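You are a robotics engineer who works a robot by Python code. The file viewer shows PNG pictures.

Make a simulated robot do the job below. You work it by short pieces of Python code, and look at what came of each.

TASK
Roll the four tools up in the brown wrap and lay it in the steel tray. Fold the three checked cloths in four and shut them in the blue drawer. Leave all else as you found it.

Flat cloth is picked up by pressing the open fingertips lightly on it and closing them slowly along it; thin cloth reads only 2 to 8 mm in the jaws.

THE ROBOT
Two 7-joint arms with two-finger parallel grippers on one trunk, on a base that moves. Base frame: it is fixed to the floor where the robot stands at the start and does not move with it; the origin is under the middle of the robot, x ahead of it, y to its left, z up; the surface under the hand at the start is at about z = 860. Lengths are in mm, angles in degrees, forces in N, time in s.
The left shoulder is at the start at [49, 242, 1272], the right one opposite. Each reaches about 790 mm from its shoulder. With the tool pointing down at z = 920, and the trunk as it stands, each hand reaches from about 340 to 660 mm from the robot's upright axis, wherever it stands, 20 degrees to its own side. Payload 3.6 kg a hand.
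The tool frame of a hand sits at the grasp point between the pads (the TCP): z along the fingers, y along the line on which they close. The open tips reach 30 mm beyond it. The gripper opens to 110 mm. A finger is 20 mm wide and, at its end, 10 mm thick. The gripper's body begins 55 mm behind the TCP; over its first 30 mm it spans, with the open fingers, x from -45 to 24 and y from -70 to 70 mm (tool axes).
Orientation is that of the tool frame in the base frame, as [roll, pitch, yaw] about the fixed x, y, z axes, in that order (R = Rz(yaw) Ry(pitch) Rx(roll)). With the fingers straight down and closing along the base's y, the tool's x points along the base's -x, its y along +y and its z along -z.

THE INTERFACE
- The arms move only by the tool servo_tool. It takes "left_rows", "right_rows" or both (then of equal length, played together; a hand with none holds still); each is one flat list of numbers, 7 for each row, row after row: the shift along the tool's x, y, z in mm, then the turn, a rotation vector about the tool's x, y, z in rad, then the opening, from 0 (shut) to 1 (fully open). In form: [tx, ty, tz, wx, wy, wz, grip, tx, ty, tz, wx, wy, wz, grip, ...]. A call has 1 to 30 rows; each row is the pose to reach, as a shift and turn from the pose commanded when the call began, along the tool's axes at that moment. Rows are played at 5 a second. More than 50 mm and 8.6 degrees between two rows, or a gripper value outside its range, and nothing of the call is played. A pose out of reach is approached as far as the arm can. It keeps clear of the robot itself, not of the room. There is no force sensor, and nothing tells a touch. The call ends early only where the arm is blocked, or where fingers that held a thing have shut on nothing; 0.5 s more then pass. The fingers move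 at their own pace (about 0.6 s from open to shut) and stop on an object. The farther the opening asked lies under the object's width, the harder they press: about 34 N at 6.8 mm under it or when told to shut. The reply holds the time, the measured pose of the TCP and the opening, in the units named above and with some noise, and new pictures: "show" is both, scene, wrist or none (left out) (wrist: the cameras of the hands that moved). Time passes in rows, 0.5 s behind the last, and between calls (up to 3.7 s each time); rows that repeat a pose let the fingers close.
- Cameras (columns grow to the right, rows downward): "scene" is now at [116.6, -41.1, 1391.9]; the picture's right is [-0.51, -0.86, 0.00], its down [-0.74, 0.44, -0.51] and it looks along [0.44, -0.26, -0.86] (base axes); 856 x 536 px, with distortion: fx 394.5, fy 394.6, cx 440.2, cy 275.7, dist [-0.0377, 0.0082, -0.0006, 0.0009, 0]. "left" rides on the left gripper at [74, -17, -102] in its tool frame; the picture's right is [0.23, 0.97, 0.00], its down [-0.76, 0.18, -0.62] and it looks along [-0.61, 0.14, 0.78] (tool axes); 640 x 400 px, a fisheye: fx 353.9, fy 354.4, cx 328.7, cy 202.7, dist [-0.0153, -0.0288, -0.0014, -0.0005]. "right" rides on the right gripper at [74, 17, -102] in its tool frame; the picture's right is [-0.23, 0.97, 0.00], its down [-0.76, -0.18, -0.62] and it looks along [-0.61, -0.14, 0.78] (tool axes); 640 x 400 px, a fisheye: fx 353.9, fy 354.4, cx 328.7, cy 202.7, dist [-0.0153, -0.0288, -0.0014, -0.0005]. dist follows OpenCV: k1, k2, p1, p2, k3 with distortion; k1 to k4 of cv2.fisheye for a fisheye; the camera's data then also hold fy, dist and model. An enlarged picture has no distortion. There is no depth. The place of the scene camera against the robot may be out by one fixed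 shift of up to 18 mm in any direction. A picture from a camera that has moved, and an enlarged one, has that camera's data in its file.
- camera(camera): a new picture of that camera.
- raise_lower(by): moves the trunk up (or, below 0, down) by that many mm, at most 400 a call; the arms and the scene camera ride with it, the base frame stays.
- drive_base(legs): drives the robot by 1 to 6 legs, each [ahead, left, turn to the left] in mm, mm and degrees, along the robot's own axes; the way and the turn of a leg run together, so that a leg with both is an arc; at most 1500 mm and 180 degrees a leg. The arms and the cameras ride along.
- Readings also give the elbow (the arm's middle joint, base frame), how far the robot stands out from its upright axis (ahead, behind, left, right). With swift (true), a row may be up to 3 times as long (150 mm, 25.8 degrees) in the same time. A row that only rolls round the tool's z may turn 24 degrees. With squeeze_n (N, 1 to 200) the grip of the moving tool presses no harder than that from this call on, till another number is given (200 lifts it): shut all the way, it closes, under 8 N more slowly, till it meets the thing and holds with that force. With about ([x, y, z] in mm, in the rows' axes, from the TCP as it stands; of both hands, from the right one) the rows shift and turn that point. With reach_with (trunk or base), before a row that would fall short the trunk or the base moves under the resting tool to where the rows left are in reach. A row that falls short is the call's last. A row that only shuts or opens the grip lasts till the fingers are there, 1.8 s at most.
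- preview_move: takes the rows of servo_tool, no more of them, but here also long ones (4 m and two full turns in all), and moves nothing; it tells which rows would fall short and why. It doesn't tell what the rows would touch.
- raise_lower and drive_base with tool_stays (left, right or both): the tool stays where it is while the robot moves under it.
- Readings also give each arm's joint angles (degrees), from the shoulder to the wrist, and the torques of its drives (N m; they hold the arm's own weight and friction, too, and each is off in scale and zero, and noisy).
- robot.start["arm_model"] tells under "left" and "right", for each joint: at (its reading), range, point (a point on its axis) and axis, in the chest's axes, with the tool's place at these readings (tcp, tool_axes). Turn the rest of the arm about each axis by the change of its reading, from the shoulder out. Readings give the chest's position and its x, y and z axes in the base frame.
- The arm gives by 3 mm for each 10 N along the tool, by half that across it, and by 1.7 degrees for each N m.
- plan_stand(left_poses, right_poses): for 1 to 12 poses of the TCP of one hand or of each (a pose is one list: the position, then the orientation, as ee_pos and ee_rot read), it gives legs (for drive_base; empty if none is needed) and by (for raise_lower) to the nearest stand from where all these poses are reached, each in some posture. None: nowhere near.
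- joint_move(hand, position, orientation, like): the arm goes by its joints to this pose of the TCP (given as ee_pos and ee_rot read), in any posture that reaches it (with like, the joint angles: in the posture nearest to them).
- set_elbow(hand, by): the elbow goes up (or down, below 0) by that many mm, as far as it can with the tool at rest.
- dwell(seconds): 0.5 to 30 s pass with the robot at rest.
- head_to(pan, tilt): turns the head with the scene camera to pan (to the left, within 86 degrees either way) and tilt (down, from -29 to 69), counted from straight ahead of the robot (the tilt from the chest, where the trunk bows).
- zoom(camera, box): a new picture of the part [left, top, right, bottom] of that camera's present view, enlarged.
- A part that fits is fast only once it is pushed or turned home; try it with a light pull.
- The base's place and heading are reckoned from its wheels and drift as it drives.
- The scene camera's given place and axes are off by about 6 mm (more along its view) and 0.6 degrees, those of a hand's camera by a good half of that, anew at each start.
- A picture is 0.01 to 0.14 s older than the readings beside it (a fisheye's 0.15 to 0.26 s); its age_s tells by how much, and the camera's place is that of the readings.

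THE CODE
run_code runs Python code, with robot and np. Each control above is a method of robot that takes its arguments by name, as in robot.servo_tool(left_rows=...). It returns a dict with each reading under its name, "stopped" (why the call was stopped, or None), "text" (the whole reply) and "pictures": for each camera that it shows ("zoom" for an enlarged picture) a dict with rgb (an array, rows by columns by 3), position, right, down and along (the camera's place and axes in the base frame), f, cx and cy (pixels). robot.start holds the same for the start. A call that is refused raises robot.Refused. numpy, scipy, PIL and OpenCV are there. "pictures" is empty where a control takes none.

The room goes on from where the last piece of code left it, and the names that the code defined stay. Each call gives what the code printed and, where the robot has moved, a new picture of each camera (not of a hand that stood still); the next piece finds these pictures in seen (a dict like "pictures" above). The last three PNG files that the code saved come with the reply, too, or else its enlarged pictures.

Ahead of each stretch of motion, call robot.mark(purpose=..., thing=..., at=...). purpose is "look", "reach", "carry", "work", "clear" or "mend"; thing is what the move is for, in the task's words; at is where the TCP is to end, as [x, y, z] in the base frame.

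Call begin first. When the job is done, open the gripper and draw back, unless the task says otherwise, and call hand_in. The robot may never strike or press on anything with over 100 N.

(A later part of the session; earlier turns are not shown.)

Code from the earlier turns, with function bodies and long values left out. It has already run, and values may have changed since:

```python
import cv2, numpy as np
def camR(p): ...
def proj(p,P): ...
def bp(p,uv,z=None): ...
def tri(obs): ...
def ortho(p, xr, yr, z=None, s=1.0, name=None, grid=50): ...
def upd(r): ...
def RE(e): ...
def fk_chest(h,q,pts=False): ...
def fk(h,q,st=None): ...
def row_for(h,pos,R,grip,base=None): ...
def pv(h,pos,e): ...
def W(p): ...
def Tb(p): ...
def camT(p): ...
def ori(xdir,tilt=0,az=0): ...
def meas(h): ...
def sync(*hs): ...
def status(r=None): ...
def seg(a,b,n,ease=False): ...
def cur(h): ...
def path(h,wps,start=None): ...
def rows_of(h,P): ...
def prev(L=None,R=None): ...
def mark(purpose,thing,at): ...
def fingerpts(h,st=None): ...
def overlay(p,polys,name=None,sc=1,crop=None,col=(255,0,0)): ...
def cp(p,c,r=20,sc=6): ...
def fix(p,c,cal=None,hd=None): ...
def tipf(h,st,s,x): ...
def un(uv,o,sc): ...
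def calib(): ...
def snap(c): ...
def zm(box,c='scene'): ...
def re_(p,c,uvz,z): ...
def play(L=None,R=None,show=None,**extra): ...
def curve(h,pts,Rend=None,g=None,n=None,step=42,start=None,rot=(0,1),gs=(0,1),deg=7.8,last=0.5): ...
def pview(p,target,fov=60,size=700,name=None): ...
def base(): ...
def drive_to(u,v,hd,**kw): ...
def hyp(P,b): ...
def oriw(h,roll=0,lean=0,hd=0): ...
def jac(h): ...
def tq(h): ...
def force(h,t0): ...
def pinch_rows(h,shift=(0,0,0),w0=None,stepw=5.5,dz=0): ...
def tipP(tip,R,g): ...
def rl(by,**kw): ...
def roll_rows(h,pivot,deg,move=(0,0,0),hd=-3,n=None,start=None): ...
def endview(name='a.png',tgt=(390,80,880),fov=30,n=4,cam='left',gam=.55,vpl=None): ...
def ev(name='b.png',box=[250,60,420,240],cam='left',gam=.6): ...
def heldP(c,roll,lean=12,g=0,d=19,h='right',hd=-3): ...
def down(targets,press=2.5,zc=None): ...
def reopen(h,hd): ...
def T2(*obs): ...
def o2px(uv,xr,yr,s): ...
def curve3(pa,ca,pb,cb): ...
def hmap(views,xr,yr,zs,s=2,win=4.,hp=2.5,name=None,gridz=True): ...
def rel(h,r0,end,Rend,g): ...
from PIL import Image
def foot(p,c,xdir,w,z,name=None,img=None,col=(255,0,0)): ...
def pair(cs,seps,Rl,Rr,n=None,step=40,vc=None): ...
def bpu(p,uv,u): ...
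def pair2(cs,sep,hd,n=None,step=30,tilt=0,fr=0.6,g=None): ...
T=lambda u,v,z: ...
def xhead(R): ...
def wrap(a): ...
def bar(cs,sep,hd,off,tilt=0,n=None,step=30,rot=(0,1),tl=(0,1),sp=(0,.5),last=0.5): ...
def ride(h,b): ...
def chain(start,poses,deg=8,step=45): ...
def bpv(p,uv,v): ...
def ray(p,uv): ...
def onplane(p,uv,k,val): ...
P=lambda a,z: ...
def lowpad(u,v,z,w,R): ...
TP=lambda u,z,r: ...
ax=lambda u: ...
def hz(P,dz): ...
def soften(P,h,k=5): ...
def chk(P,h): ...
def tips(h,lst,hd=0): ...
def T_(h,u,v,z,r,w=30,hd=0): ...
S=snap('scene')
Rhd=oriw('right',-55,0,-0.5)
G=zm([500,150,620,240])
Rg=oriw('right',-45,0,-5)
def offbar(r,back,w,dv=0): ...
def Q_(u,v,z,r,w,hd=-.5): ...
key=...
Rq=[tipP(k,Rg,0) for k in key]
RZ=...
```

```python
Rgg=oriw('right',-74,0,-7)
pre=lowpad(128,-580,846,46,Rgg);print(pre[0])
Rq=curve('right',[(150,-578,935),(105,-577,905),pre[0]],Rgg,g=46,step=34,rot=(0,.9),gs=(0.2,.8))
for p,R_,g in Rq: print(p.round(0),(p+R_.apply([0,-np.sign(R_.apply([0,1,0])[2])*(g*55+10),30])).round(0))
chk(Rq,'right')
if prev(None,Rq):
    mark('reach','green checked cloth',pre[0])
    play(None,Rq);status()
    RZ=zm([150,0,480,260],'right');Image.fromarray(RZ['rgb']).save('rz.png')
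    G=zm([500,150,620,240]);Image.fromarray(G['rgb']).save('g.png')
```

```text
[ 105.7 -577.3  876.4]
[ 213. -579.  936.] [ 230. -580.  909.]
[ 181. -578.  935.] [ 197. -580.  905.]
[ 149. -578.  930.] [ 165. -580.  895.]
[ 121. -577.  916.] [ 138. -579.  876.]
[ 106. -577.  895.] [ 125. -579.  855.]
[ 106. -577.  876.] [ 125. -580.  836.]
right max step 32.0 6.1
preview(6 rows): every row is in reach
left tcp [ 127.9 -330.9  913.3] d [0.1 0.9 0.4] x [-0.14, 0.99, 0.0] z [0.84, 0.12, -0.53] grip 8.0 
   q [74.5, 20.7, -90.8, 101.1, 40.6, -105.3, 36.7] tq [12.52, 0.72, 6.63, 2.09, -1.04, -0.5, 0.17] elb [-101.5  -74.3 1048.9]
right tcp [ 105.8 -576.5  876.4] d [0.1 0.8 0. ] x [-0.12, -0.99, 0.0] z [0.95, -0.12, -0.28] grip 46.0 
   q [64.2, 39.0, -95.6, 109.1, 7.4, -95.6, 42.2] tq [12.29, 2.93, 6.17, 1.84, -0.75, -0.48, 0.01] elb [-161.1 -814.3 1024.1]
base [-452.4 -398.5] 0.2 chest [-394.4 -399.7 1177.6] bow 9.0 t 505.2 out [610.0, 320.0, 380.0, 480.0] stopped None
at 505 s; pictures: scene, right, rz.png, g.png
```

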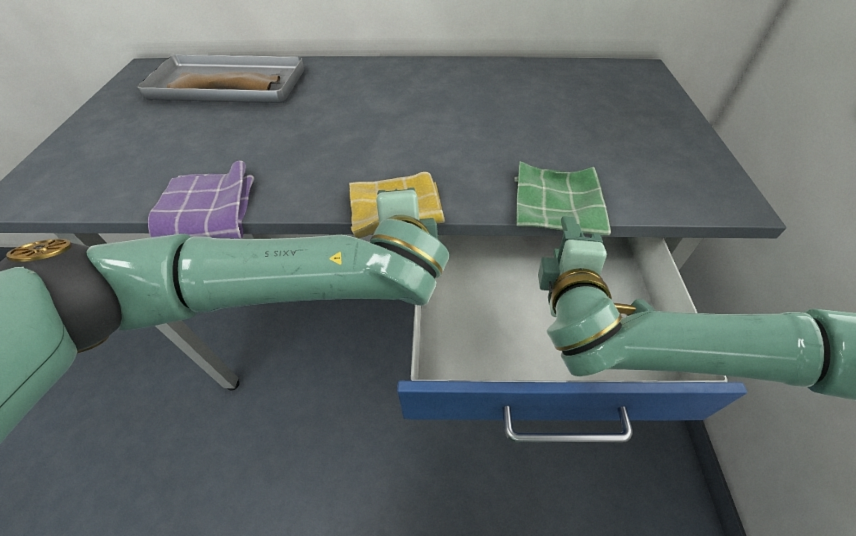

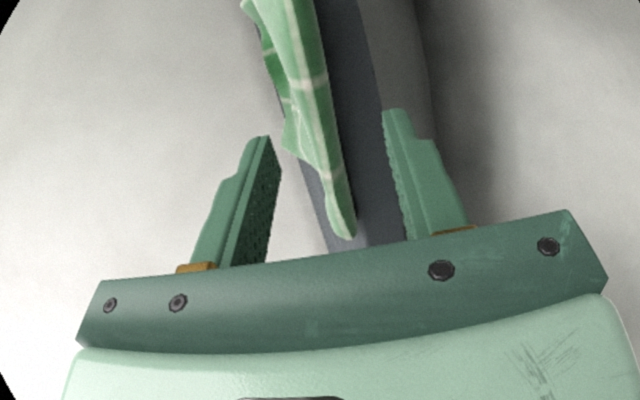

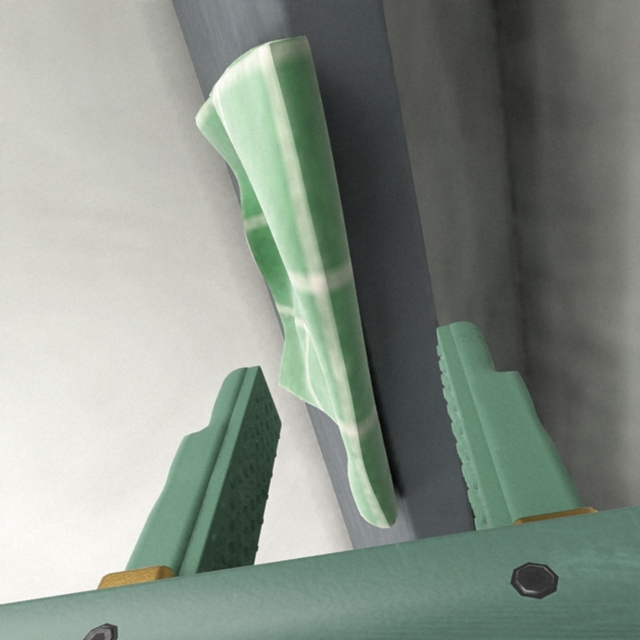

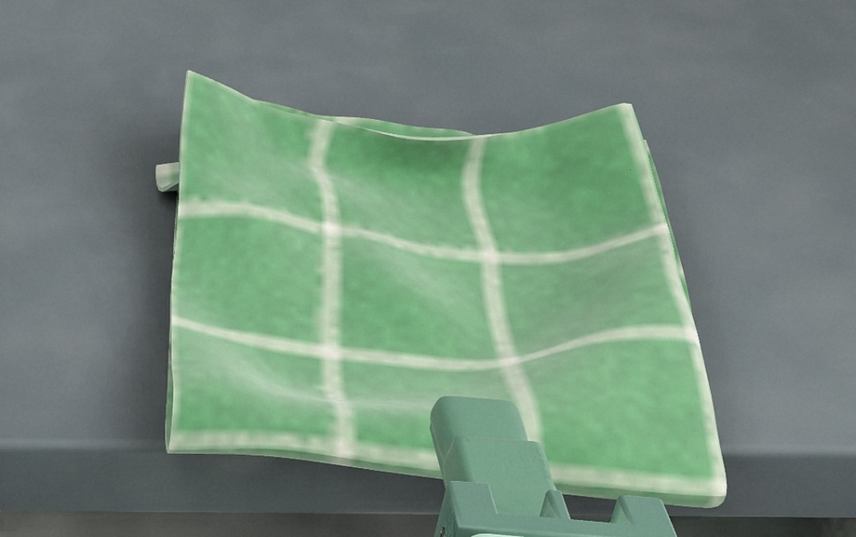

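```python
print(T2((G,(345,448)),(RZ,(354,430))),T2((G,(531,470)),(RZ,(322,288))),T2((G,(718,488)),(RZ,(265,48))))
for uu in (150,155): print(uu,'loop bottom',onplane(RZ,(353,272),0,uu),onplane(RZ,(377,420),0,uu+6),'top',onplane(RZ,(292,277),0,uu))
for uu in (165,170,175): print(uu,'slab top',onplane(RZ,(291,10),0,uu),onplane(RZ,(400,538),0,uu),'bottom',onplane(RZ,(383,10),0,uu),onplane(RZ,(432,280),0,uu))
```

```text
([154.7, -557.8, 871.4], np.float64(3.7)) ([148.5, -605.9, 869.7], np.float64(4.0)) ([148.1, -658.4, 865.6], np.float64(2.1))
150 loop bottom [ 150.  -603.8  857.1] [ 156.  -554.7  860.3] top [ 150.  -607.6  874. ]
155 loop bottom [ 155.  -602.8  856.1] [ 161.  -552.1  859.4] top [ 155.  -606.7  873.5]
165 slab top [ 165.  -664.6  853.1] [ 165.  -496.4  861.9] bottom [ 165.  -659.6  829.9] [ 165.  -590.7  829.7]
170 slab top [ 170.  -665.4  852.1] [ 170.  -492.3  861.1] bottom [ 170.  -660.3  828.2] [ 170.  -589.3  827.9]
175 slab top [ 175.  -666.3  851. ] [ 175.  -488.2  860.3] bottom [ 175.  -661.   826.4] [ 175.  -588.   826.2]
at 505 s; pictures: none, as the robot has not moved
```

```python
def uppad(u,v,z,w,R):
    s=np.sign(R.apply([0,1,0])[2]);return (np.array([u,v,z])+R.apply([0,-s*w/2,-30]),R,w/110)
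Rq=[uppad(*k,Rgg) for k in [(158,-583,888,46),(173,-585,884,46),(178,-585.5,875,46),(178,-585.5,866.5,46),(173,-585,866,46),(168,-584.5,866,44),(166.5,-584,867,32),(166.5,-584,868,18)]]
pf=tipP((164.7,-584,863.5),Rgg,0);Rq+=[pf,pf,pf]
for p,R_,g in Rq: print(p.round(0),(p+R_.apply([0,-np.sign(R_.apply([0,1,0])[2])*(g*55),30])).round(1))
chk(Rq,'right')
if prev(None,Rq):
    mark('reach','green checked cloth',Rq[-1][0])
    play(None,Rq);status()
    RZ=zm([180,0,460,240],'right');Image.fromarray(RZ['rgb']).save('rz.png')
    G=zm([500,150,620,240]);Image.fromarray(G['rgb']).save('g.png')
```

```text
[ 123. -579.  874.] [ 145.4 -581.5  843.8]
[ 138. -581.  870.] [ 160.4 -583.5  839.8]
[ 143. -581.  861.] [ 165.4 -584.   830.8]
[ 143. -581.  853.] [ 165.4 -584.   822.3]
[ 138. -581.  852.] [ 160.4 -583.5  821.8]
[ 133. -580.  853.] [ 156.  -583.   823.7]
[ 133. -580.  860.] [ 157.7 -582.9  836.2]
[ 135. -580.  868.] [ 161.6 -583.4  850.7]
[ 136. -580.  872.] [ 164.7 -584.   863.5]
[ 136. -580.  872.] [ 164.7 -584.   863.5]
[ 136. -580.  872.] [ 164.7 -584.   863.5]
right max step 17.6 0.0
preview(11 rows): every row is in reach
left tcp [ 128.  -330.9  913.1] d [0.2 0.8 0.2] x [-0.14, 0.99, 0.0] z [0.84, 0.12, -0.53] grip 8.0 
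   q [74.5, 20.7, -90.8, 101.2, 40.6, -105.3, 36.7] tq [12.69, 0.62, 6.54, 2.47, -1.05, -0.53, 0.24] elb [-101.5  -74.3 1048.9]
right tcp [ 137.1 -579.9  872. ] d [1.  0.6 0.2] x [-0.12, -0.99, 0.0] z [0.95, -0.12, -0.28] grip 5.0 
   q [66.5, 37.2, -96.0, 102.4, 6.5, -89.2, 41.1] tq [13.7, 1.54, 6.75, 1.76, -0.8, -0.6, 0.02] elb [-150.9 -806.6 1029.1]
base [-452.4 -398.5] 0.2 chest [-394.2 -399.6 1177.3] bow 9.0 t 507.5 out [620.0, 320.0, 380.0, 480.0] stopped None
at 508 s; pictures: scene, right, rz.png, g.png
```

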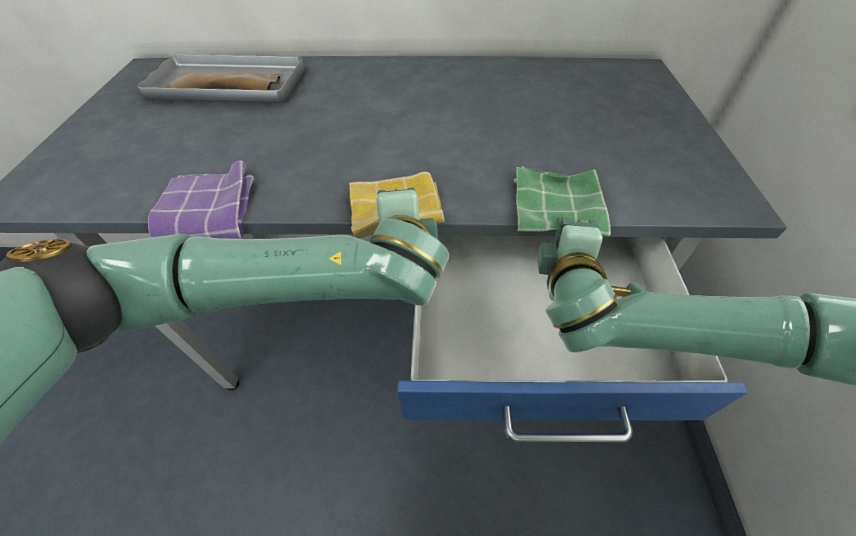

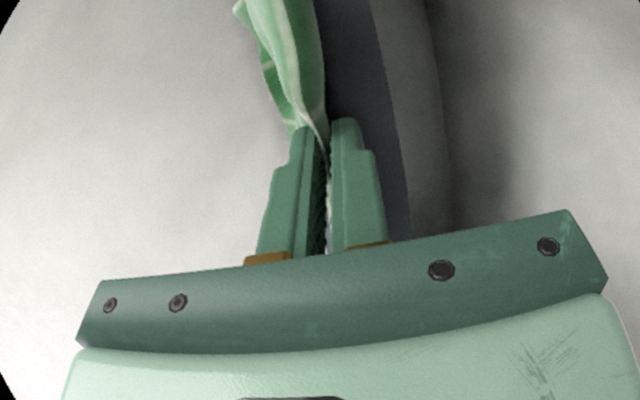

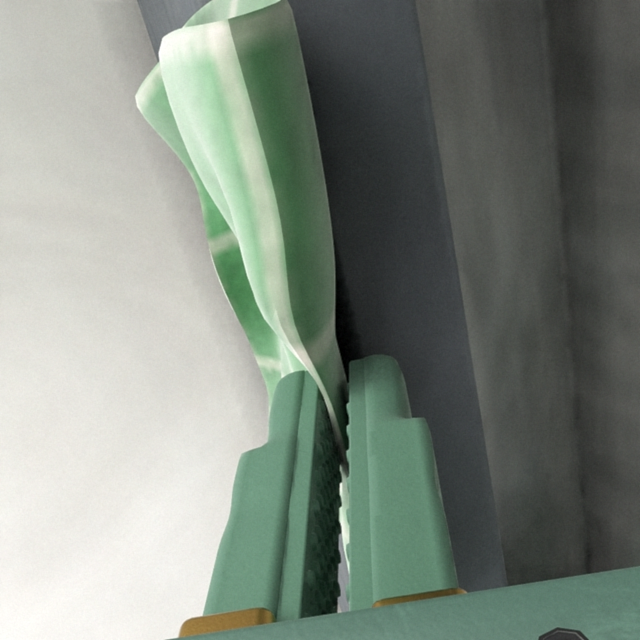

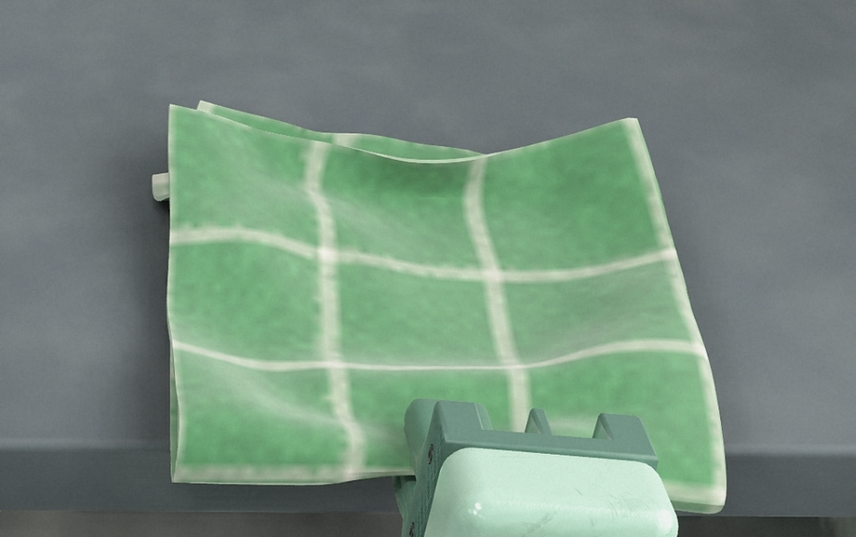

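```python
def clear(P,h):
    out=[]
    for p,R_,g in P:
        s=np.sign(R_.apply([0,1,0])@np.array([-1,0,-1.]))
        pts=np.array([p+R_.apply([0,s*y,z]) for y,z in [(g*55+10,30),(g*55+20,-20),(70,-55),(70,-85),(70,-112),(44,-115),(44,-140),(52,-165),(52,-190),(50,-215)]])
        far=np.array([p+R_.apply([0,-s*y,z]) for y,z in [(g*55+10,30),(g*55+20,-20),(70,-55),(70,-112)]])
        dp=min(np.hypot(max(0,q[0]+80),max(0,q[2]-834)) for q in pts)
        ds=min(np.hypot(max(0,168-q[0]),max(0,q[2]-860,833-q[2])) for q in far)
        cam=p+R_.apply([74,17 if h=='right' else -17,-102])
        print((p+R_.apply([0,0,30])).round(0),'panel',round(dp),'slab',round(ds),'lowest',round(pts[:,2].min()),'cam',cam.round(0))
key=[(159,-594,868,-71,-6),(152,-615,872,-68,-4.5),(144,-640,873,-65,-3),(135,-662,869,-62,-1.5),(126,-674,860,-59,-.5),(117,-676,846,-56,-.5),(108,-676,831,-53,-.5),(99,-676,816,-50,-.5),(90,-676,801,-47,-.5),(80,-676,787,-43,-.5),(69,-676,775,-38,-.5),(59,-676,766,-32,-.5),(52,-676,761,-28,-.5)]
Rq=[T_('right',u,v,z,r,0,hd) for u,v,z,r,hd in key]
clear(Rq,'right');chk(Rq,'right');prev(None,Rq)
```

```text
[ 159. -594.  868.] panel 58 slab 18 lowest 829 cam [  22. -654.  895.]
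[ 152. -615.  872.] panel 71 slab 25 lowest 839 cam [  18. -679.  906.]
[ 144. -640.  873.] panel 75 slab 30 lowest 845 cam [  13. -707.  913.]
[ 135. -662.  869.] panel 69 slab 33 lowest 847 cam [   9. -733.  916.]
[ 126. -674.  860.] panel 62 slab 38 lowest 844 cam [   3. -747.  913.]
[ 117. -676.  846.] panel 52 slab 45 lowest 835 cam [  -3. -749.  906.]
[ 108. -676.  831.] panel 42 slab 54 lowest 823 cam [  -8. -749.  897.]
[  99. -676.  816.] panel 32 slab 63 lowest 808 cam [ -14. -749.  888.]
[  90. -676.  801.] panel 22 slab 75 lowest 794 cam [ -19. -749.  879.]
[  80. -676.  787.] panel 15 slab 90 lowest 780 cam [ -23. -749.  872.]
[  69. -676.  775.] panel 12 slab 99 lowest 769 cam [ -26. -749.  869.]
[  59. -676.  766.] panel 16 slab 96 lowest 761 cam [ -26. -749.  869.]
[  52. -676.  761.] panel 16 slab 95 lowest 756 cam [ -26. -749.  870.]
right max step 26.9 6.0
preview(13 rows): every row is in reach
at 508 s; pictures: scene
```

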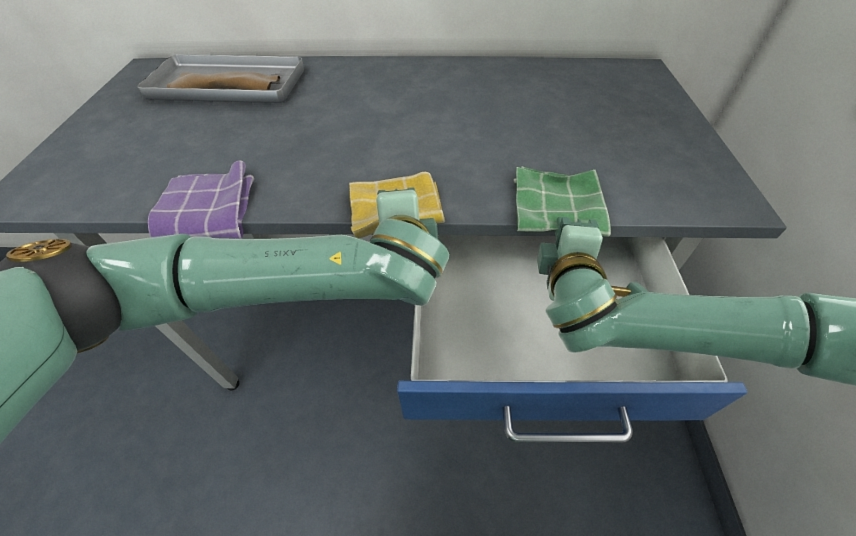

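```python
mark('carry','green checked cloth',Rq[-1][0])
play(None,Rq[:7]);status()
RZ=zm([100,0,560,260],'right');Image.fromarray(RZ['rgb']).save('rz.png')
G=zm([540,170,740,330]);Image.fromarray(G['rgb']).save('g.png')
```

```text
left tcp [ 128.  -331.   913.2] d [0.2 0.7 0.3] x [-0.14, 0.99, 0.0] z [0.84, 0.12, -0.53] grip 8.0 
   q [74.6, 20.7, -90.8, 101.2, 40.6, -105.3, 36.7] tq [12.72, 1.04, 6.49, 1.91, -1.05, -0.52, 0.18] elb [-101.5  -74.3 1048.9]
right tcp [  84.2 -675.4  849.1] d [0.1 0.4 0. ] x [-0.01, -1.0, -0.0] z [0.8, -0.01, -0.6] grip 4.8 
   q [76.1, 58.7, -104.3, 114.7, 20.0, -65.0, 24.2] tq [11.95, 2.78, 6.32, 1.16, -0.56, -0.39, 0.0] elb [-205. -893. 1095.]
base [-452.4 -398.5] 0.2 chest [-394.2 -399.7 1177.3] bow 9.0 t 509.3 out [610.0, 320.0, 380.0, 560.0] stopped None
at 510 s; pictures: scene, right, rz.png, g.png
```

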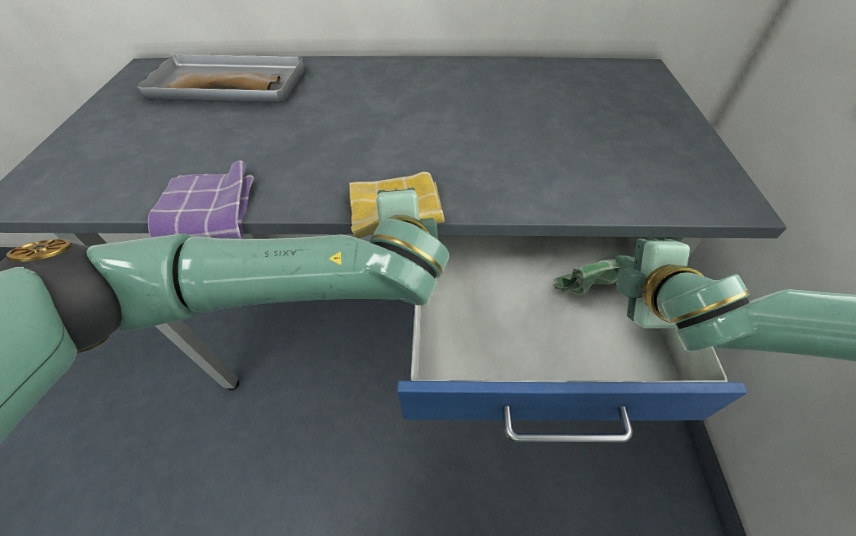

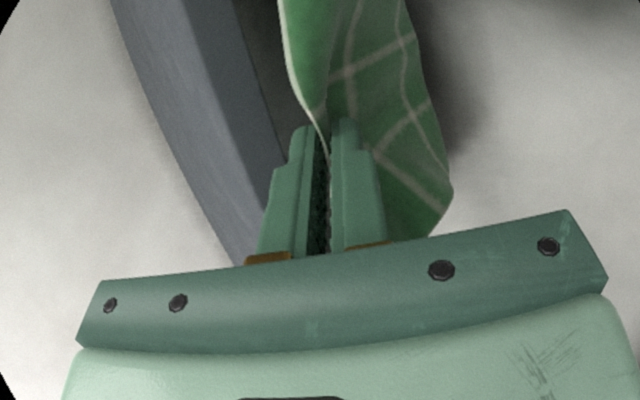

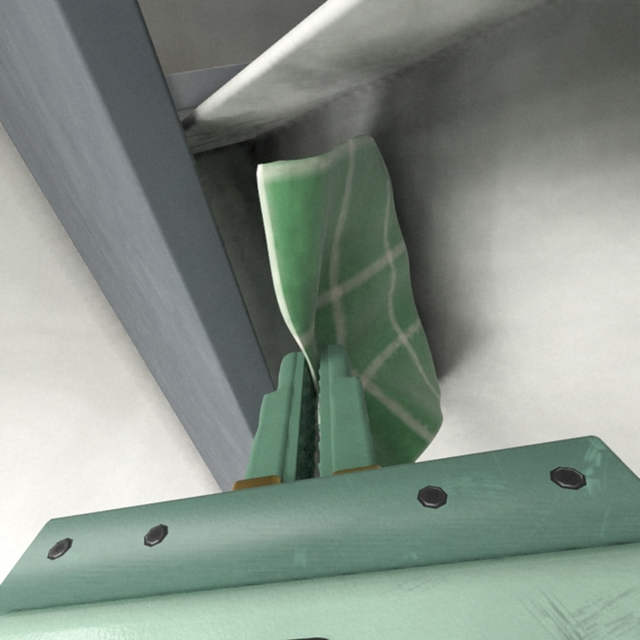

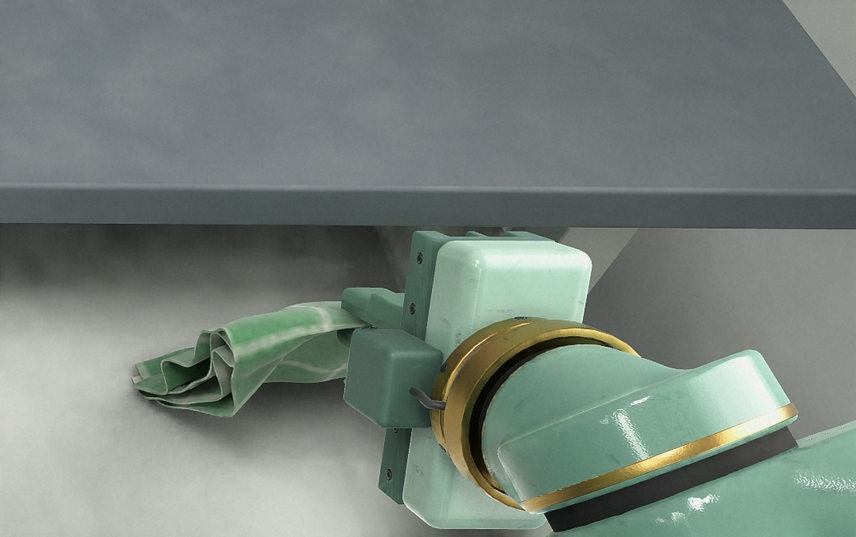

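```python
Gz=zm([545,245,635,305]);Image.fromarray(Gz['rgb']).save('g.png')
Rw=snap('right')
for z in (735,750,770): print(z,bp(G,[(134,372),(140,395),(232,416)],z).round(0).tolist())
print('crease L',bp(G,[(232,352)],835).round(0))
for vv in (-750,-745): print(vv,[onplane(RZ,q,1,vv).round(0).tolist() for q in [(262,170),(345,150),(368,138)]])
print('wall junction',[bp(RZ,q,z).round(0).tolist() for q in [(540,8),(290,120)] for z in (728,735,742)])
print('wall top',[bp(RZ,q,z).round(0).tolist() for q in [(350,5),(200,122)] for z in (815,825)])
RZ2=zm([250,0,480,250],'right');Image.fromarray(RZ2['rgb']).save('rz.png')
```

```text
735 [[150.0, -602.0, 735.0], [134.0, -602.0, 735.0], [120.0, -650.0, 735.0]]
750 [[139.0, -596.0, 750.0], [123.0, -597.0, 750.0], [109.0, -643.0, 750.0]]
770 [[124.0, -589.0, 770.0], [109.0, -589.0, 770.0], [95.0, -634.0, 770.0]]
crease L [  86. -613.  835.]
-750 [[1167.0, -750.0, 230.0], [-398.0, -750.0, 1234.0], [817.0, -750.0, 108.0]]
-745 [[-718.0, -745.0, 1301.0], [228.0, -745.0, 694.0], [-507.0, -745.0, 1375.0]]
wall junction [[83.0, -767.0, 728.0], [80.0, -766.0, 735.0], [76.0, -765.0, 742.0], [238.0, -768.0, 728.0], [228.0, -767.0, 735.0], [218.0, -766.0, 742.0]]
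wall top [[79.0, -771.0, 815.0], [69.0, -768.0, 825.0], [179.0, -769.0, 815.0], [157.0, -767.0, 825.0]]
at 510 s; pictures: g.png, rz.png
```

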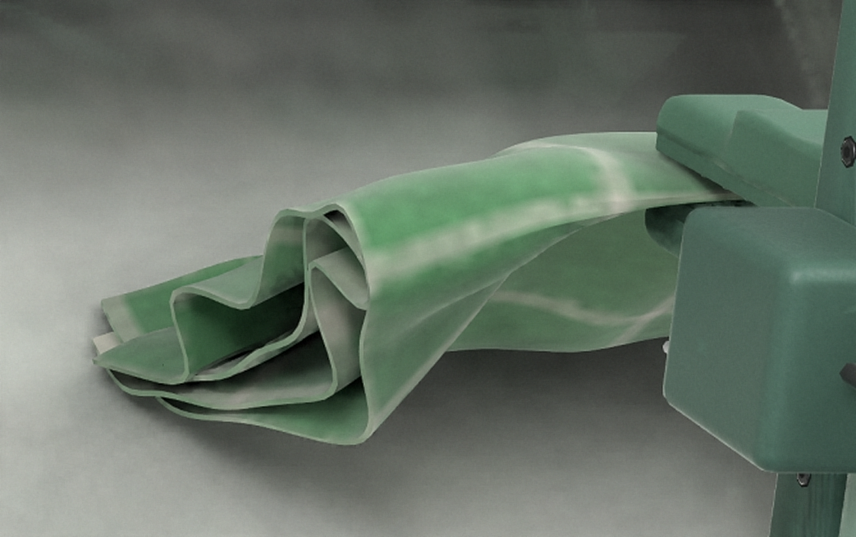

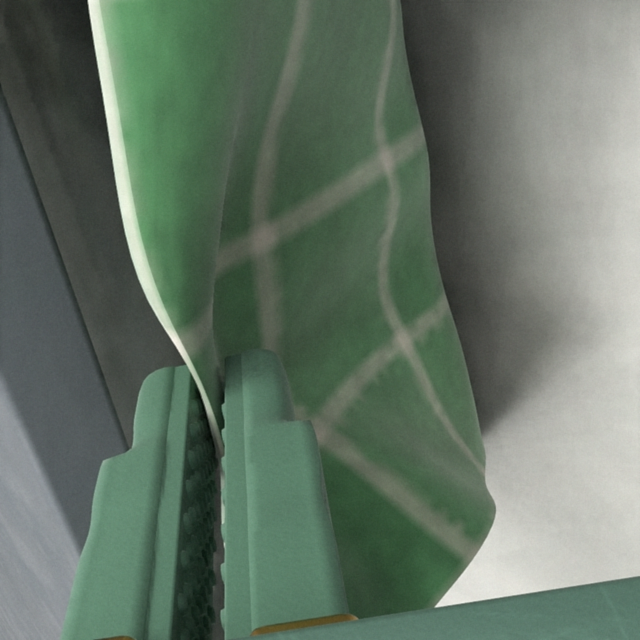

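```python
key=[(96,-676,830,-49),(84,-676,825,-45),(72,-676,815,-40),(62,-676,802,-35),(53,-676,788,-30),(46,-676,774,-25),(41,-676,763,-21),(38,-676,756,-18)]
Rq=[T_('right',u,v,z,r,0,-.5) for u,v,z,r in key]
clear(Rq,'right');chk(Rq,'right')
if prev(None,Rq):
    mark('carry','green checked cloth',Rq[-1][0])
    play(None,Rq);status()
    RZ=zm([60,0,480,260],'right');Image.fromarray(RZ['rgb']).save('rz.png')
    G=zm([530,230,700,360]);Image.fromarray(G['rgb']).save('g.png')
```

```text
[  96. -676.  830.] panel 43 slab 65 lowest 822 cam [ -15. -749.  904.]
[  84. -676.  825.] panel 40 slab 77 lowest 818 cam [ -22. -749.  906.]
[  72. -676.  815.] panel 34 slab 89 lowest 809 cam [ -27. -749.  905.]
[  62. -676.  802.] panel 29 slab 101 lowest 796 cam [ -28. -749.  900.]
[  53. -676.  788.] panel 24 slab 104 lowest 783 cam [ -28. -749.  894.]
[  46. -676.  774.] panel 20 slab 97 lowest 770 cam [ -26. -749.  886.]
[  41. -676.  763.] panel 18 slab 92 lowest 759 cam [ -23. -749.  880.]
[  38. -676.  756.] panel 19 slab 90 lowest 753 cam [ -20. -750.  876.]
right max step 14.3 5.0
preview(8 rows): every row is in reach
left tcp [ 127.6 -331.1  913.1] d [-0.2  0.6  0.2] x [-0.14, 0.99, 0.0] z [0.84, 0.12, -0.53] grip 8.0 
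   q [74.5, 20.6, -90.9, 101.0, 40.5, -105.1, 36.7] tq [12.72, 0.87, 6.79, 2.09, -1.05, -0.55, 0.19] elb [-101.5  -74.2 1050.1]
right tcp [  29.4 -675.4  784.3] d [ 0.7  0.5 -0.2] x [-0.01, -1.0, 0.0] z [0.31, -0.01, -0.95] grip 4.2 
   q [83.8, 53.8, -111.2, 106.9, 67.0, -63.4, -1.6] tq [11.68, 2.71, 6.33, 0.36, -0.26, -0.07, 0.04] elb [-178.  -876.1 1111. ]
base [-452.4 -398.5] 0.2 chest [-394.9 -399.5 1178.5] bow 9.0 t 512.4 out [610.0, 320.0, 380.0, 550.0] stopped None
at 512 s; pictures: scene, right, rz.png, g.png
```

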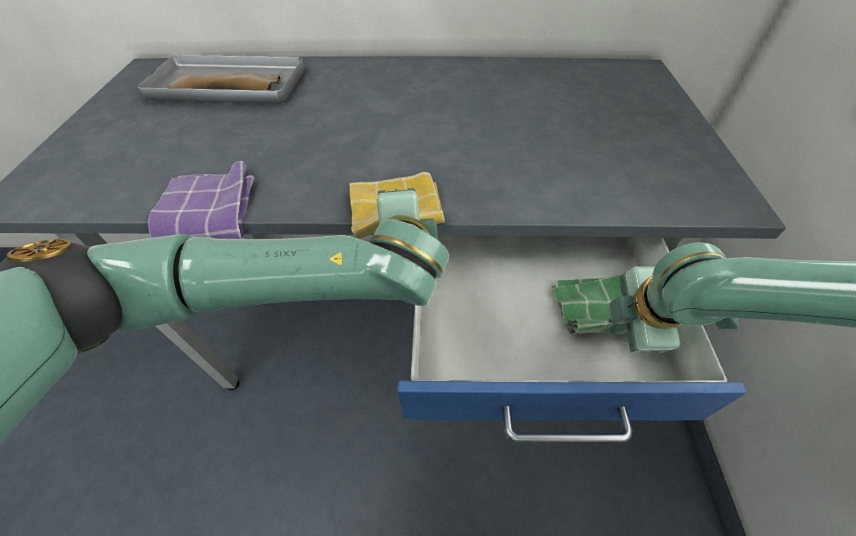

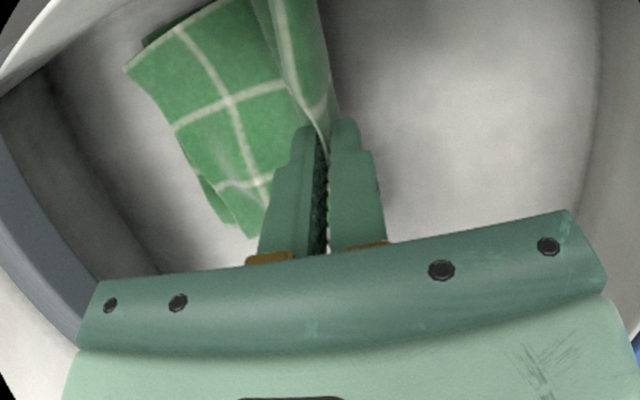

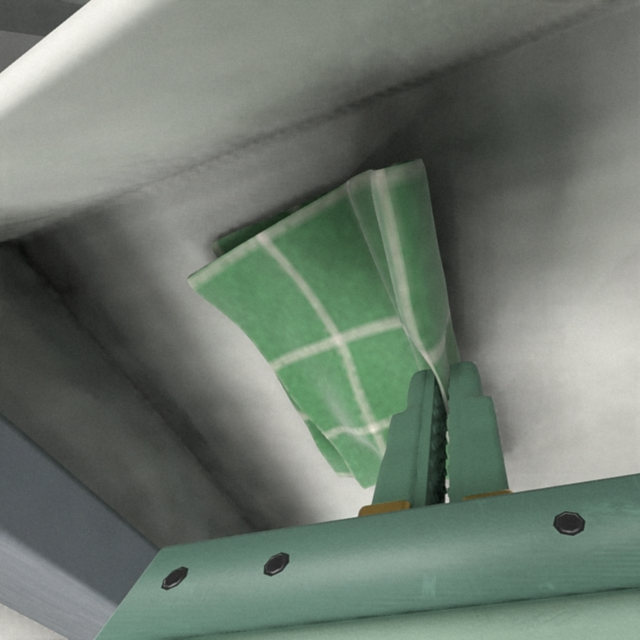

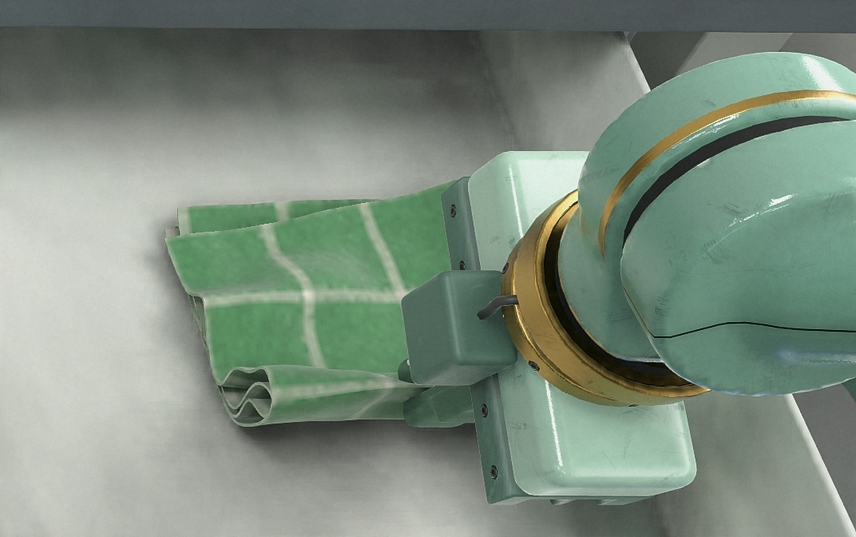

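```python
key=[(35,757,-14,16),(27,759,-8,32),(19,760,-2,34),(9,759,4,30),(-1,757,9,26),(-4,757,10,26),(2,785,6,26),(12,825,0,26),(20,860,-5,26)]
Rq=[T_('right',u,-676,z,r,w,-.5) for u,z,r,w in key]
clear(Rq,'right');chk(Rq,'right')
if prev(None,Rq):
    mark('clear','green checked cloth',Rq[-1][0])
    play(None,Rq);status()
    RZ=zm([100,0,520,260],'right');Image.fromarray(RZ['rgb']).save('rz.png')
    G=zm([530,230,700,360]);Image.fromarray(G['rgb']).save('g.png')
```

```text
[  35. -676.  757.] panel 26 slab 86 lowest 753 cam [ -14. -750.  881.]
[  27. -676.  759.] panel 26 slab 84 lowest 755 cam [  -9. -750.  887.]
[  19. -676.  760.] panel 27 slab 82 lowest 759 cam [  -3. -750.  891.]
[   9. -676.  759.] panel 29 slab 83 lowest 761 cam [   1. -750.  892.]
[  -1. -676.  757.] panel 29 slab 82 lowest 761 cam [   2. -750.  890.]
[  -4. -676.  757.] panel 29 slab 82 lowest 761 cam [   2. -750.  890.]
[   2. -676.  785.] panel 48 slab 88 lowest 787 cam [  -2. -750.  918.]
[  12. -676.  825.] panel 69 slab 99 lowest 825 cam [  -6. -750.  957.]
[  20. -676.  860.] panel 81 slab 125 lowest 858 cam [  -9. -750.  990.]
right max step 40.7 6.0
preview(9 rows): every row is in reach
left tcp [ 127.8 -330.8  912.9] d [-0.1  0.9  0. ] x [-0.14, 0.99, 0.0] z [0.84, 0.12, -0.53] grip 8.0 
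   q [74.5, 20.7, -90.9, 101.0, 40.5, -105.1, 36.7] tq [12.77, 0.69, 6.58, 1.9, -1.01, -0.63, 0.19] elb [-101.5  -74.2 1050.1]
right tcp [  17.8 -675.5  890.3] d [0.4 0.5 0.4] x [-0.01, -1.0, -0.0] z [0.08, 0.0, -1.0] grip 26.2 
   q [101.4, 56.0, -111.1, 110.7, 103.5, -81.5, -9.4] tq [13.06, 0.19, 7.37, -0.97, 0.06, -0.13, 0.02] elb [-176.9 -883.7 1173. ]
base [-452.4 -398.5] 0.2 chest [-394.8 -399.4 1178.6] bow 9.0 t 514.6 out [610.0, 320.0, 380.0, 560.0] stopped None
at 515 s; pictures: scene, right, rz.png, g.png
```

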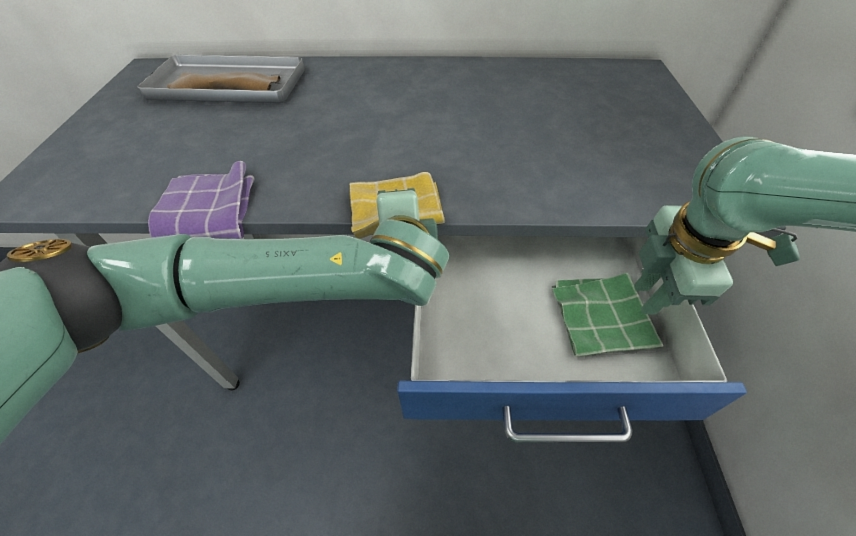

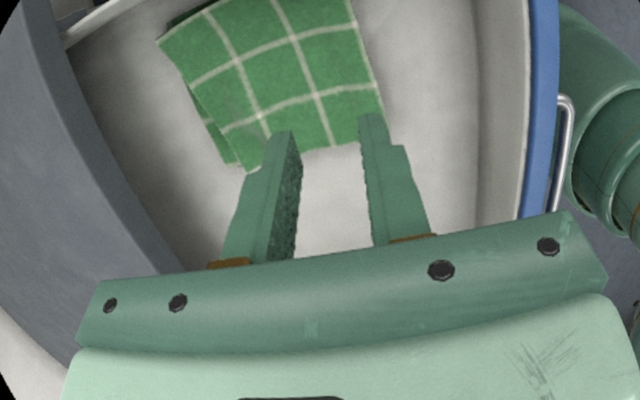

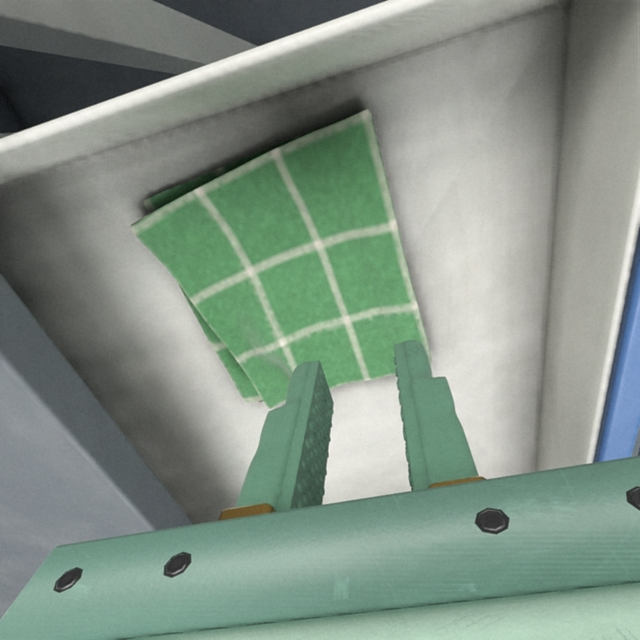

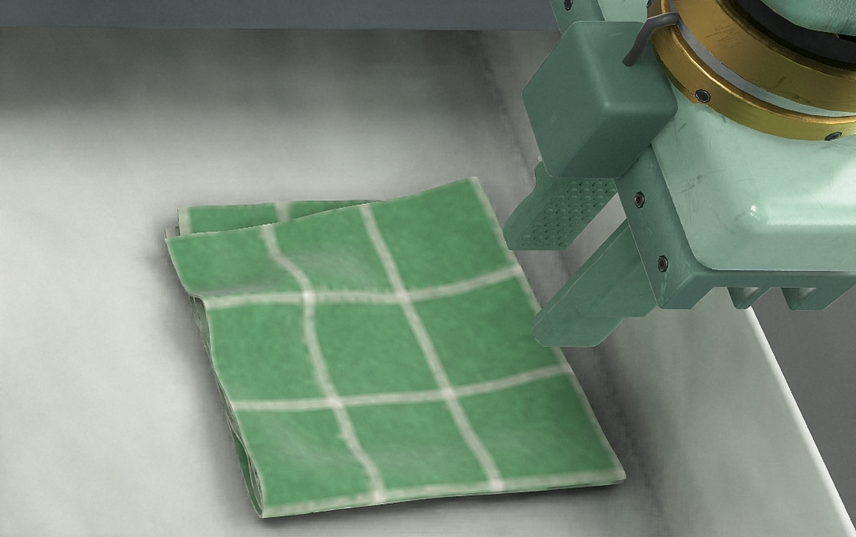

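```python
for nm,a_,b_ in [('farR',(476,178),(133,228)),('nearR',(623,472),(370,112)),('x',(403,297),(251,273)),('x',(307,297),(283,343)),('x',(447,394),(319,245)),('x',(335,402),(347,320)),('farL top',(167,239),(271,408)),('farL low',(180,208),(246,400))]:
    print(nm,T2((G,a_),(RZ,b_)))
print('nearL',bp(G,(262,517),738).round(0),'farL',bp(G,(166,230),737).round(0))
print('left wall',bp(S,[(421,320),(420,375)],735).round(0),bp(S,[(417,320),(414,375)],825).round(0))
Zl=zm([390,280,470,400]);Image.fromarray(Zl['rgb']).save('zl.png')
for vv in (-520,-540,-560):
    print(vv);prev([T_('left',130,vv,900,-55,0),T_('left',110,vv,835,-52,0),T_('left',70,vv,810,-40,0),T_('left',38,vv,756,-18,0),T_('left',-4,vv,757,10,0)],None)
```

```text
farR ([150.4, -733.7, 754.7], np.float64(1.9))
nearR ([8.2, -751.2, 751.0], np.float64(1.6))
x ([99.3, -693.1, 738.3], np.float64(1.1))
x ([92.8, -647.3, 747.5], np.float64(1.5))
x ([51.9, -699.2, 737.0], np.float64(1.1))
x ([47.0, -651.0, 738.7], np.float64(1.4))
farL top ([125.0, -594.5, 743.6], np.float64(2.5))
farL low ([143.4, -604.1, 741.4], np.float64(2.7))
nearL [  -3. -610.  738.] farL [ 138. -597.  737.]
left wall [[  68. -360.  735.]
 [ -32. -361.  735.]] [[  13. -359.  825.]
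 [ -71. -357.  825.]]
-520
preview(5 rows): every row is in reach
-540
preview(5 rows): every row is in reach
-560
preview(5 rows): left hand would fall short: row 5 (row 5: joint 2 at its end (1 is at the shoulder); short by 17.0 mm and 18.0 degrees; the last pose is in reach with the trunk moved by -100.0 mm)
at 515 s; pictures: scene, zl.png
```

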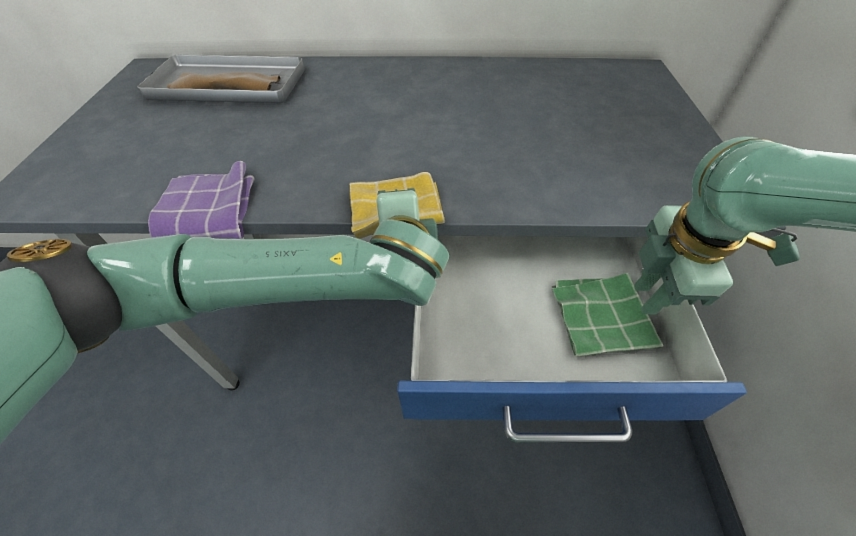

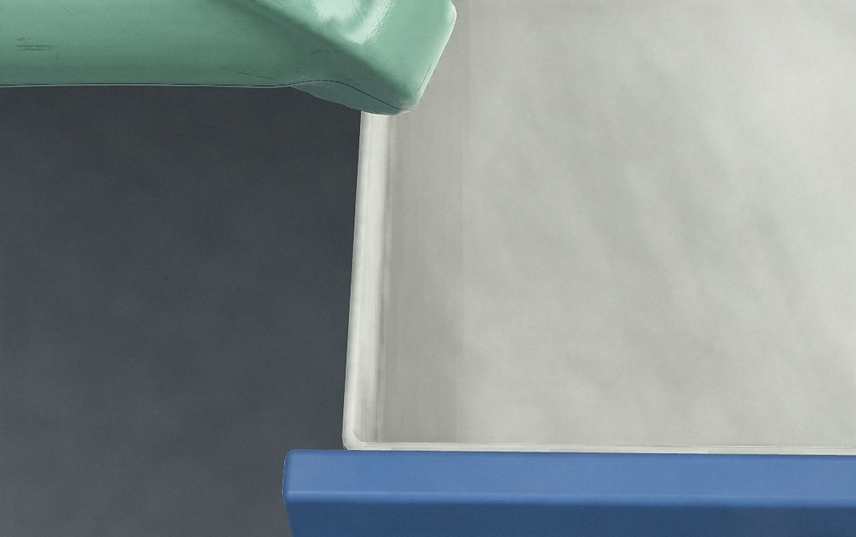

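```python
key=[(152,-345,902,-58,7.5),(150,-375,908,-57,6.5),(147,-410,915,-56,5),(143,-446,923,-55,3.5),(138,-480,932,-55,2),(131,-510,942,-55,1),(122,-531,950,-55,0),(110,-541,955,-55,-.5),(100,-541,953,-55,-.5),(100,-541,940,-55,-.5),(106,-541,915,-55,-.5),(113,-541,890,-55,-.5),(117,-541,876,-55,-.5)]
Lq=[T_('left',u,v,z,r,0,hd) for u,v,z,r,hd in key]
Rq=curve('right',[(-100,-725,910)],oriw('right',-3,0,-.5),g=30,step=30)
chk(Lq,'left');chk(Rq,'right')
if prev(Lq,Rq):
    mark('carry','yellow checked cloth',Lq[-1][0])
    play(Lq,Rq);status()
    LZ=zm([60,0,500,280],'left');Image.fromarray(LZ['rgb']).save('lz.png')
    G=zm([450,190,640,330]);Image.fromarray(G['rgb']).save('g.png')
```

```text
left max step 36.5 1.8
right max step 25.4 0.4
preview(13 rows): every row is in reach
left tcp [  92.4 -540.2  892.7] d [ 0.   0.6 -0.5] x [0.01, 1.0, -0.0] z [0.82, -0.01, -0.57] grip 8.0 
   q [73.8, -13.0, -94.7, 71.3, 41.5, -99.6, 33.8] tq [12.19, -2.95, 5.49, 2.34, -1.04, -0.46, 0.15] elb [-107.5 -255.6 1046. ]
right tcp [ -99.8 -724.4  910.1] d [0.2 0.6 0.1] x [-0.01, -1.0, 0.0] z [0.05, -0.0, -1.0] grip 29.2 
   q [105.1, 78.9, -113.7, 134.5, 101.7, -89.3, -5.6] tq [7.67, -0.31, 6.2, -0.07, 0.0, -0.02, 0.0] elb [-286.6 -942.3 1173.2]
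base [-452.4 -398.5] 0.2 chest [-394.8 -399.7 1178.3] bow 9.0 t 517.6 out [570.0, 320.0, 310.0, 610.0] stopped None
at 519 s; pictures: scene, right, left, lz.png, g.png
```

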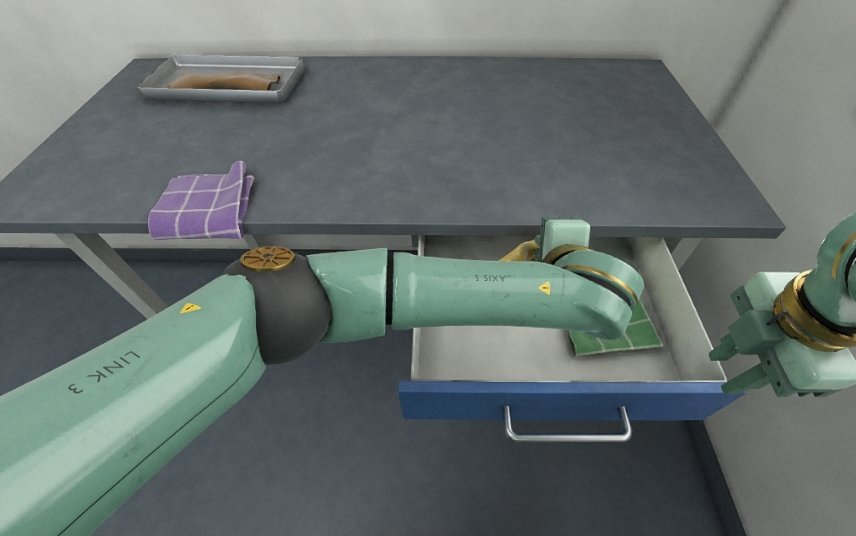

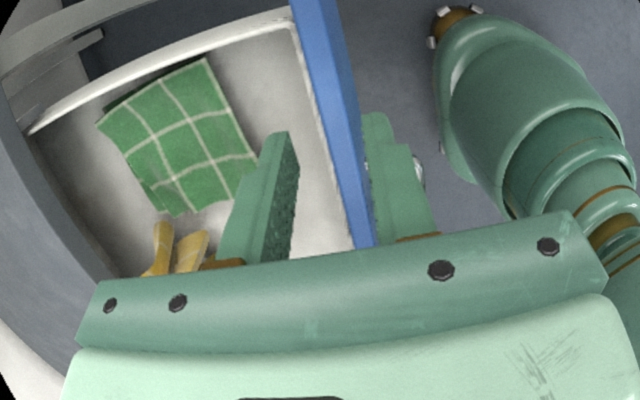

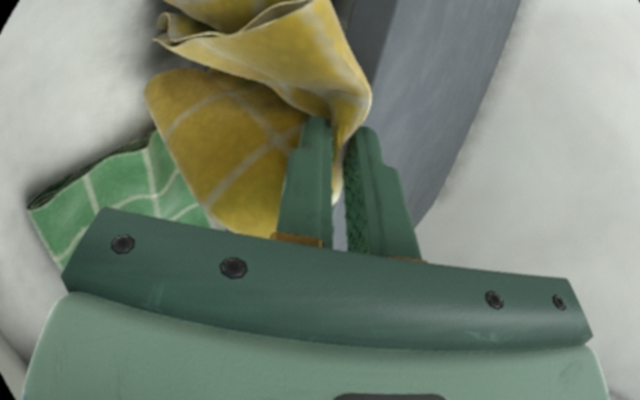

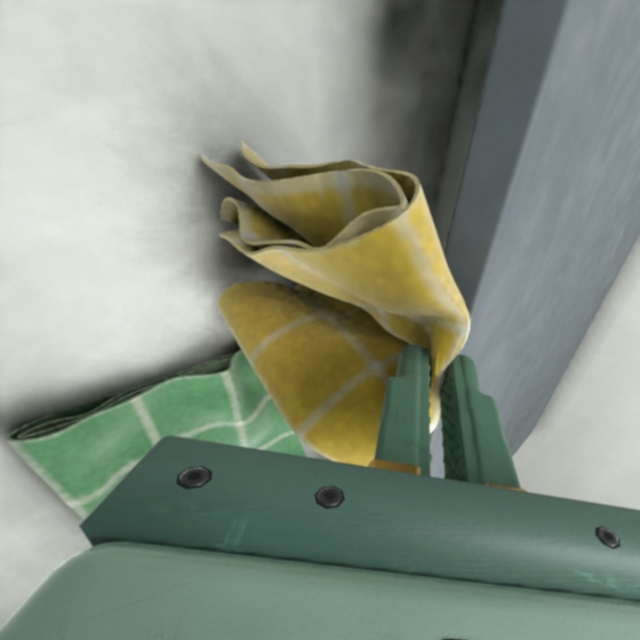

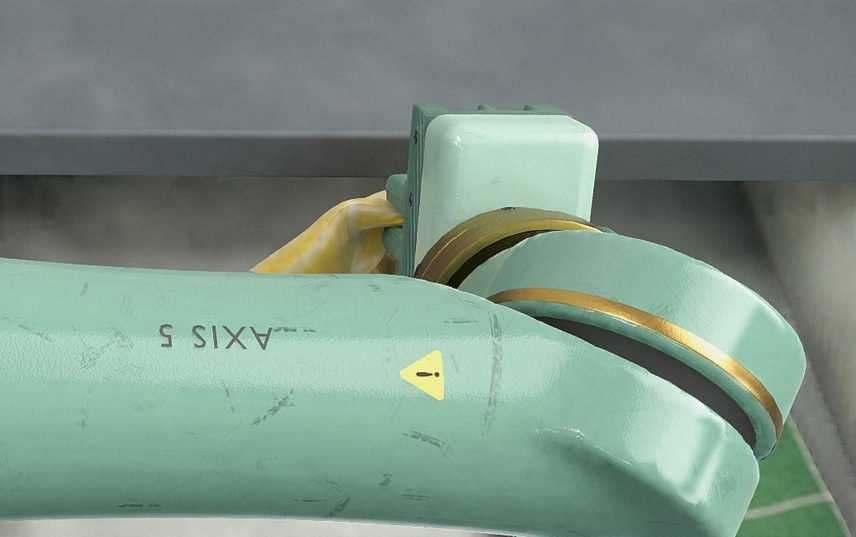

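```python
RZ=zm([110,180,250,300],'right');Image.fromarray(RZ['rgb']).save('rz.png')
print(LZ['position'],RZ['position'])
for z in (735,750): print(z,bp(LZ,[(203,156),(245,145),(224,203),(222,237),(228,290)],z).round(0).tolist())
for vv in (-470,-485): print(vv,[onplane(LZ,q,1,vv).round(0).tolist() for q in [(203,156),(245,145),(224,203),(222,237),(410,195)]])
Rw=snap('right')
print(T2((LZ,(232,288)),(Rw,(202,232))))
```

```text
[  -2.  -466.4  934.5] [-122.4 -796.4 1011.1]
735 [[107.0, -492.0, 735.0], [129.0, -485.0, 735.0], [114.0, -511.0, 735.0], [111.0, -527.0, 735.0], [111.0, -555.0, 735.0]]
750 [[99.0, -490.0, 750.0], [119.0, -484.0, 750.0], [106.0, -507.0, 750.0], [103.0, -522.0, 750.0], [102.0, -548.0, 750.0]]
-470 [[13.0, -470.0, 907.0], [23.0, -470.0, 896.0], [8.0, -470.0, 918.0], [5.0, -470.0, 922.0], [29.0, -470.0, 912.0]]
-485 [[76.0, -485.0, 792.0], [125.0, -485.0, 740.0], [47.0, -485.0, 851.0], [33.0, -485.0, 873.0], [156.0, -485.0, 819.0]]
([112.9, -555.5, 727.3], np.float64(4.1))
at 520 s; pictures: rz.png
```

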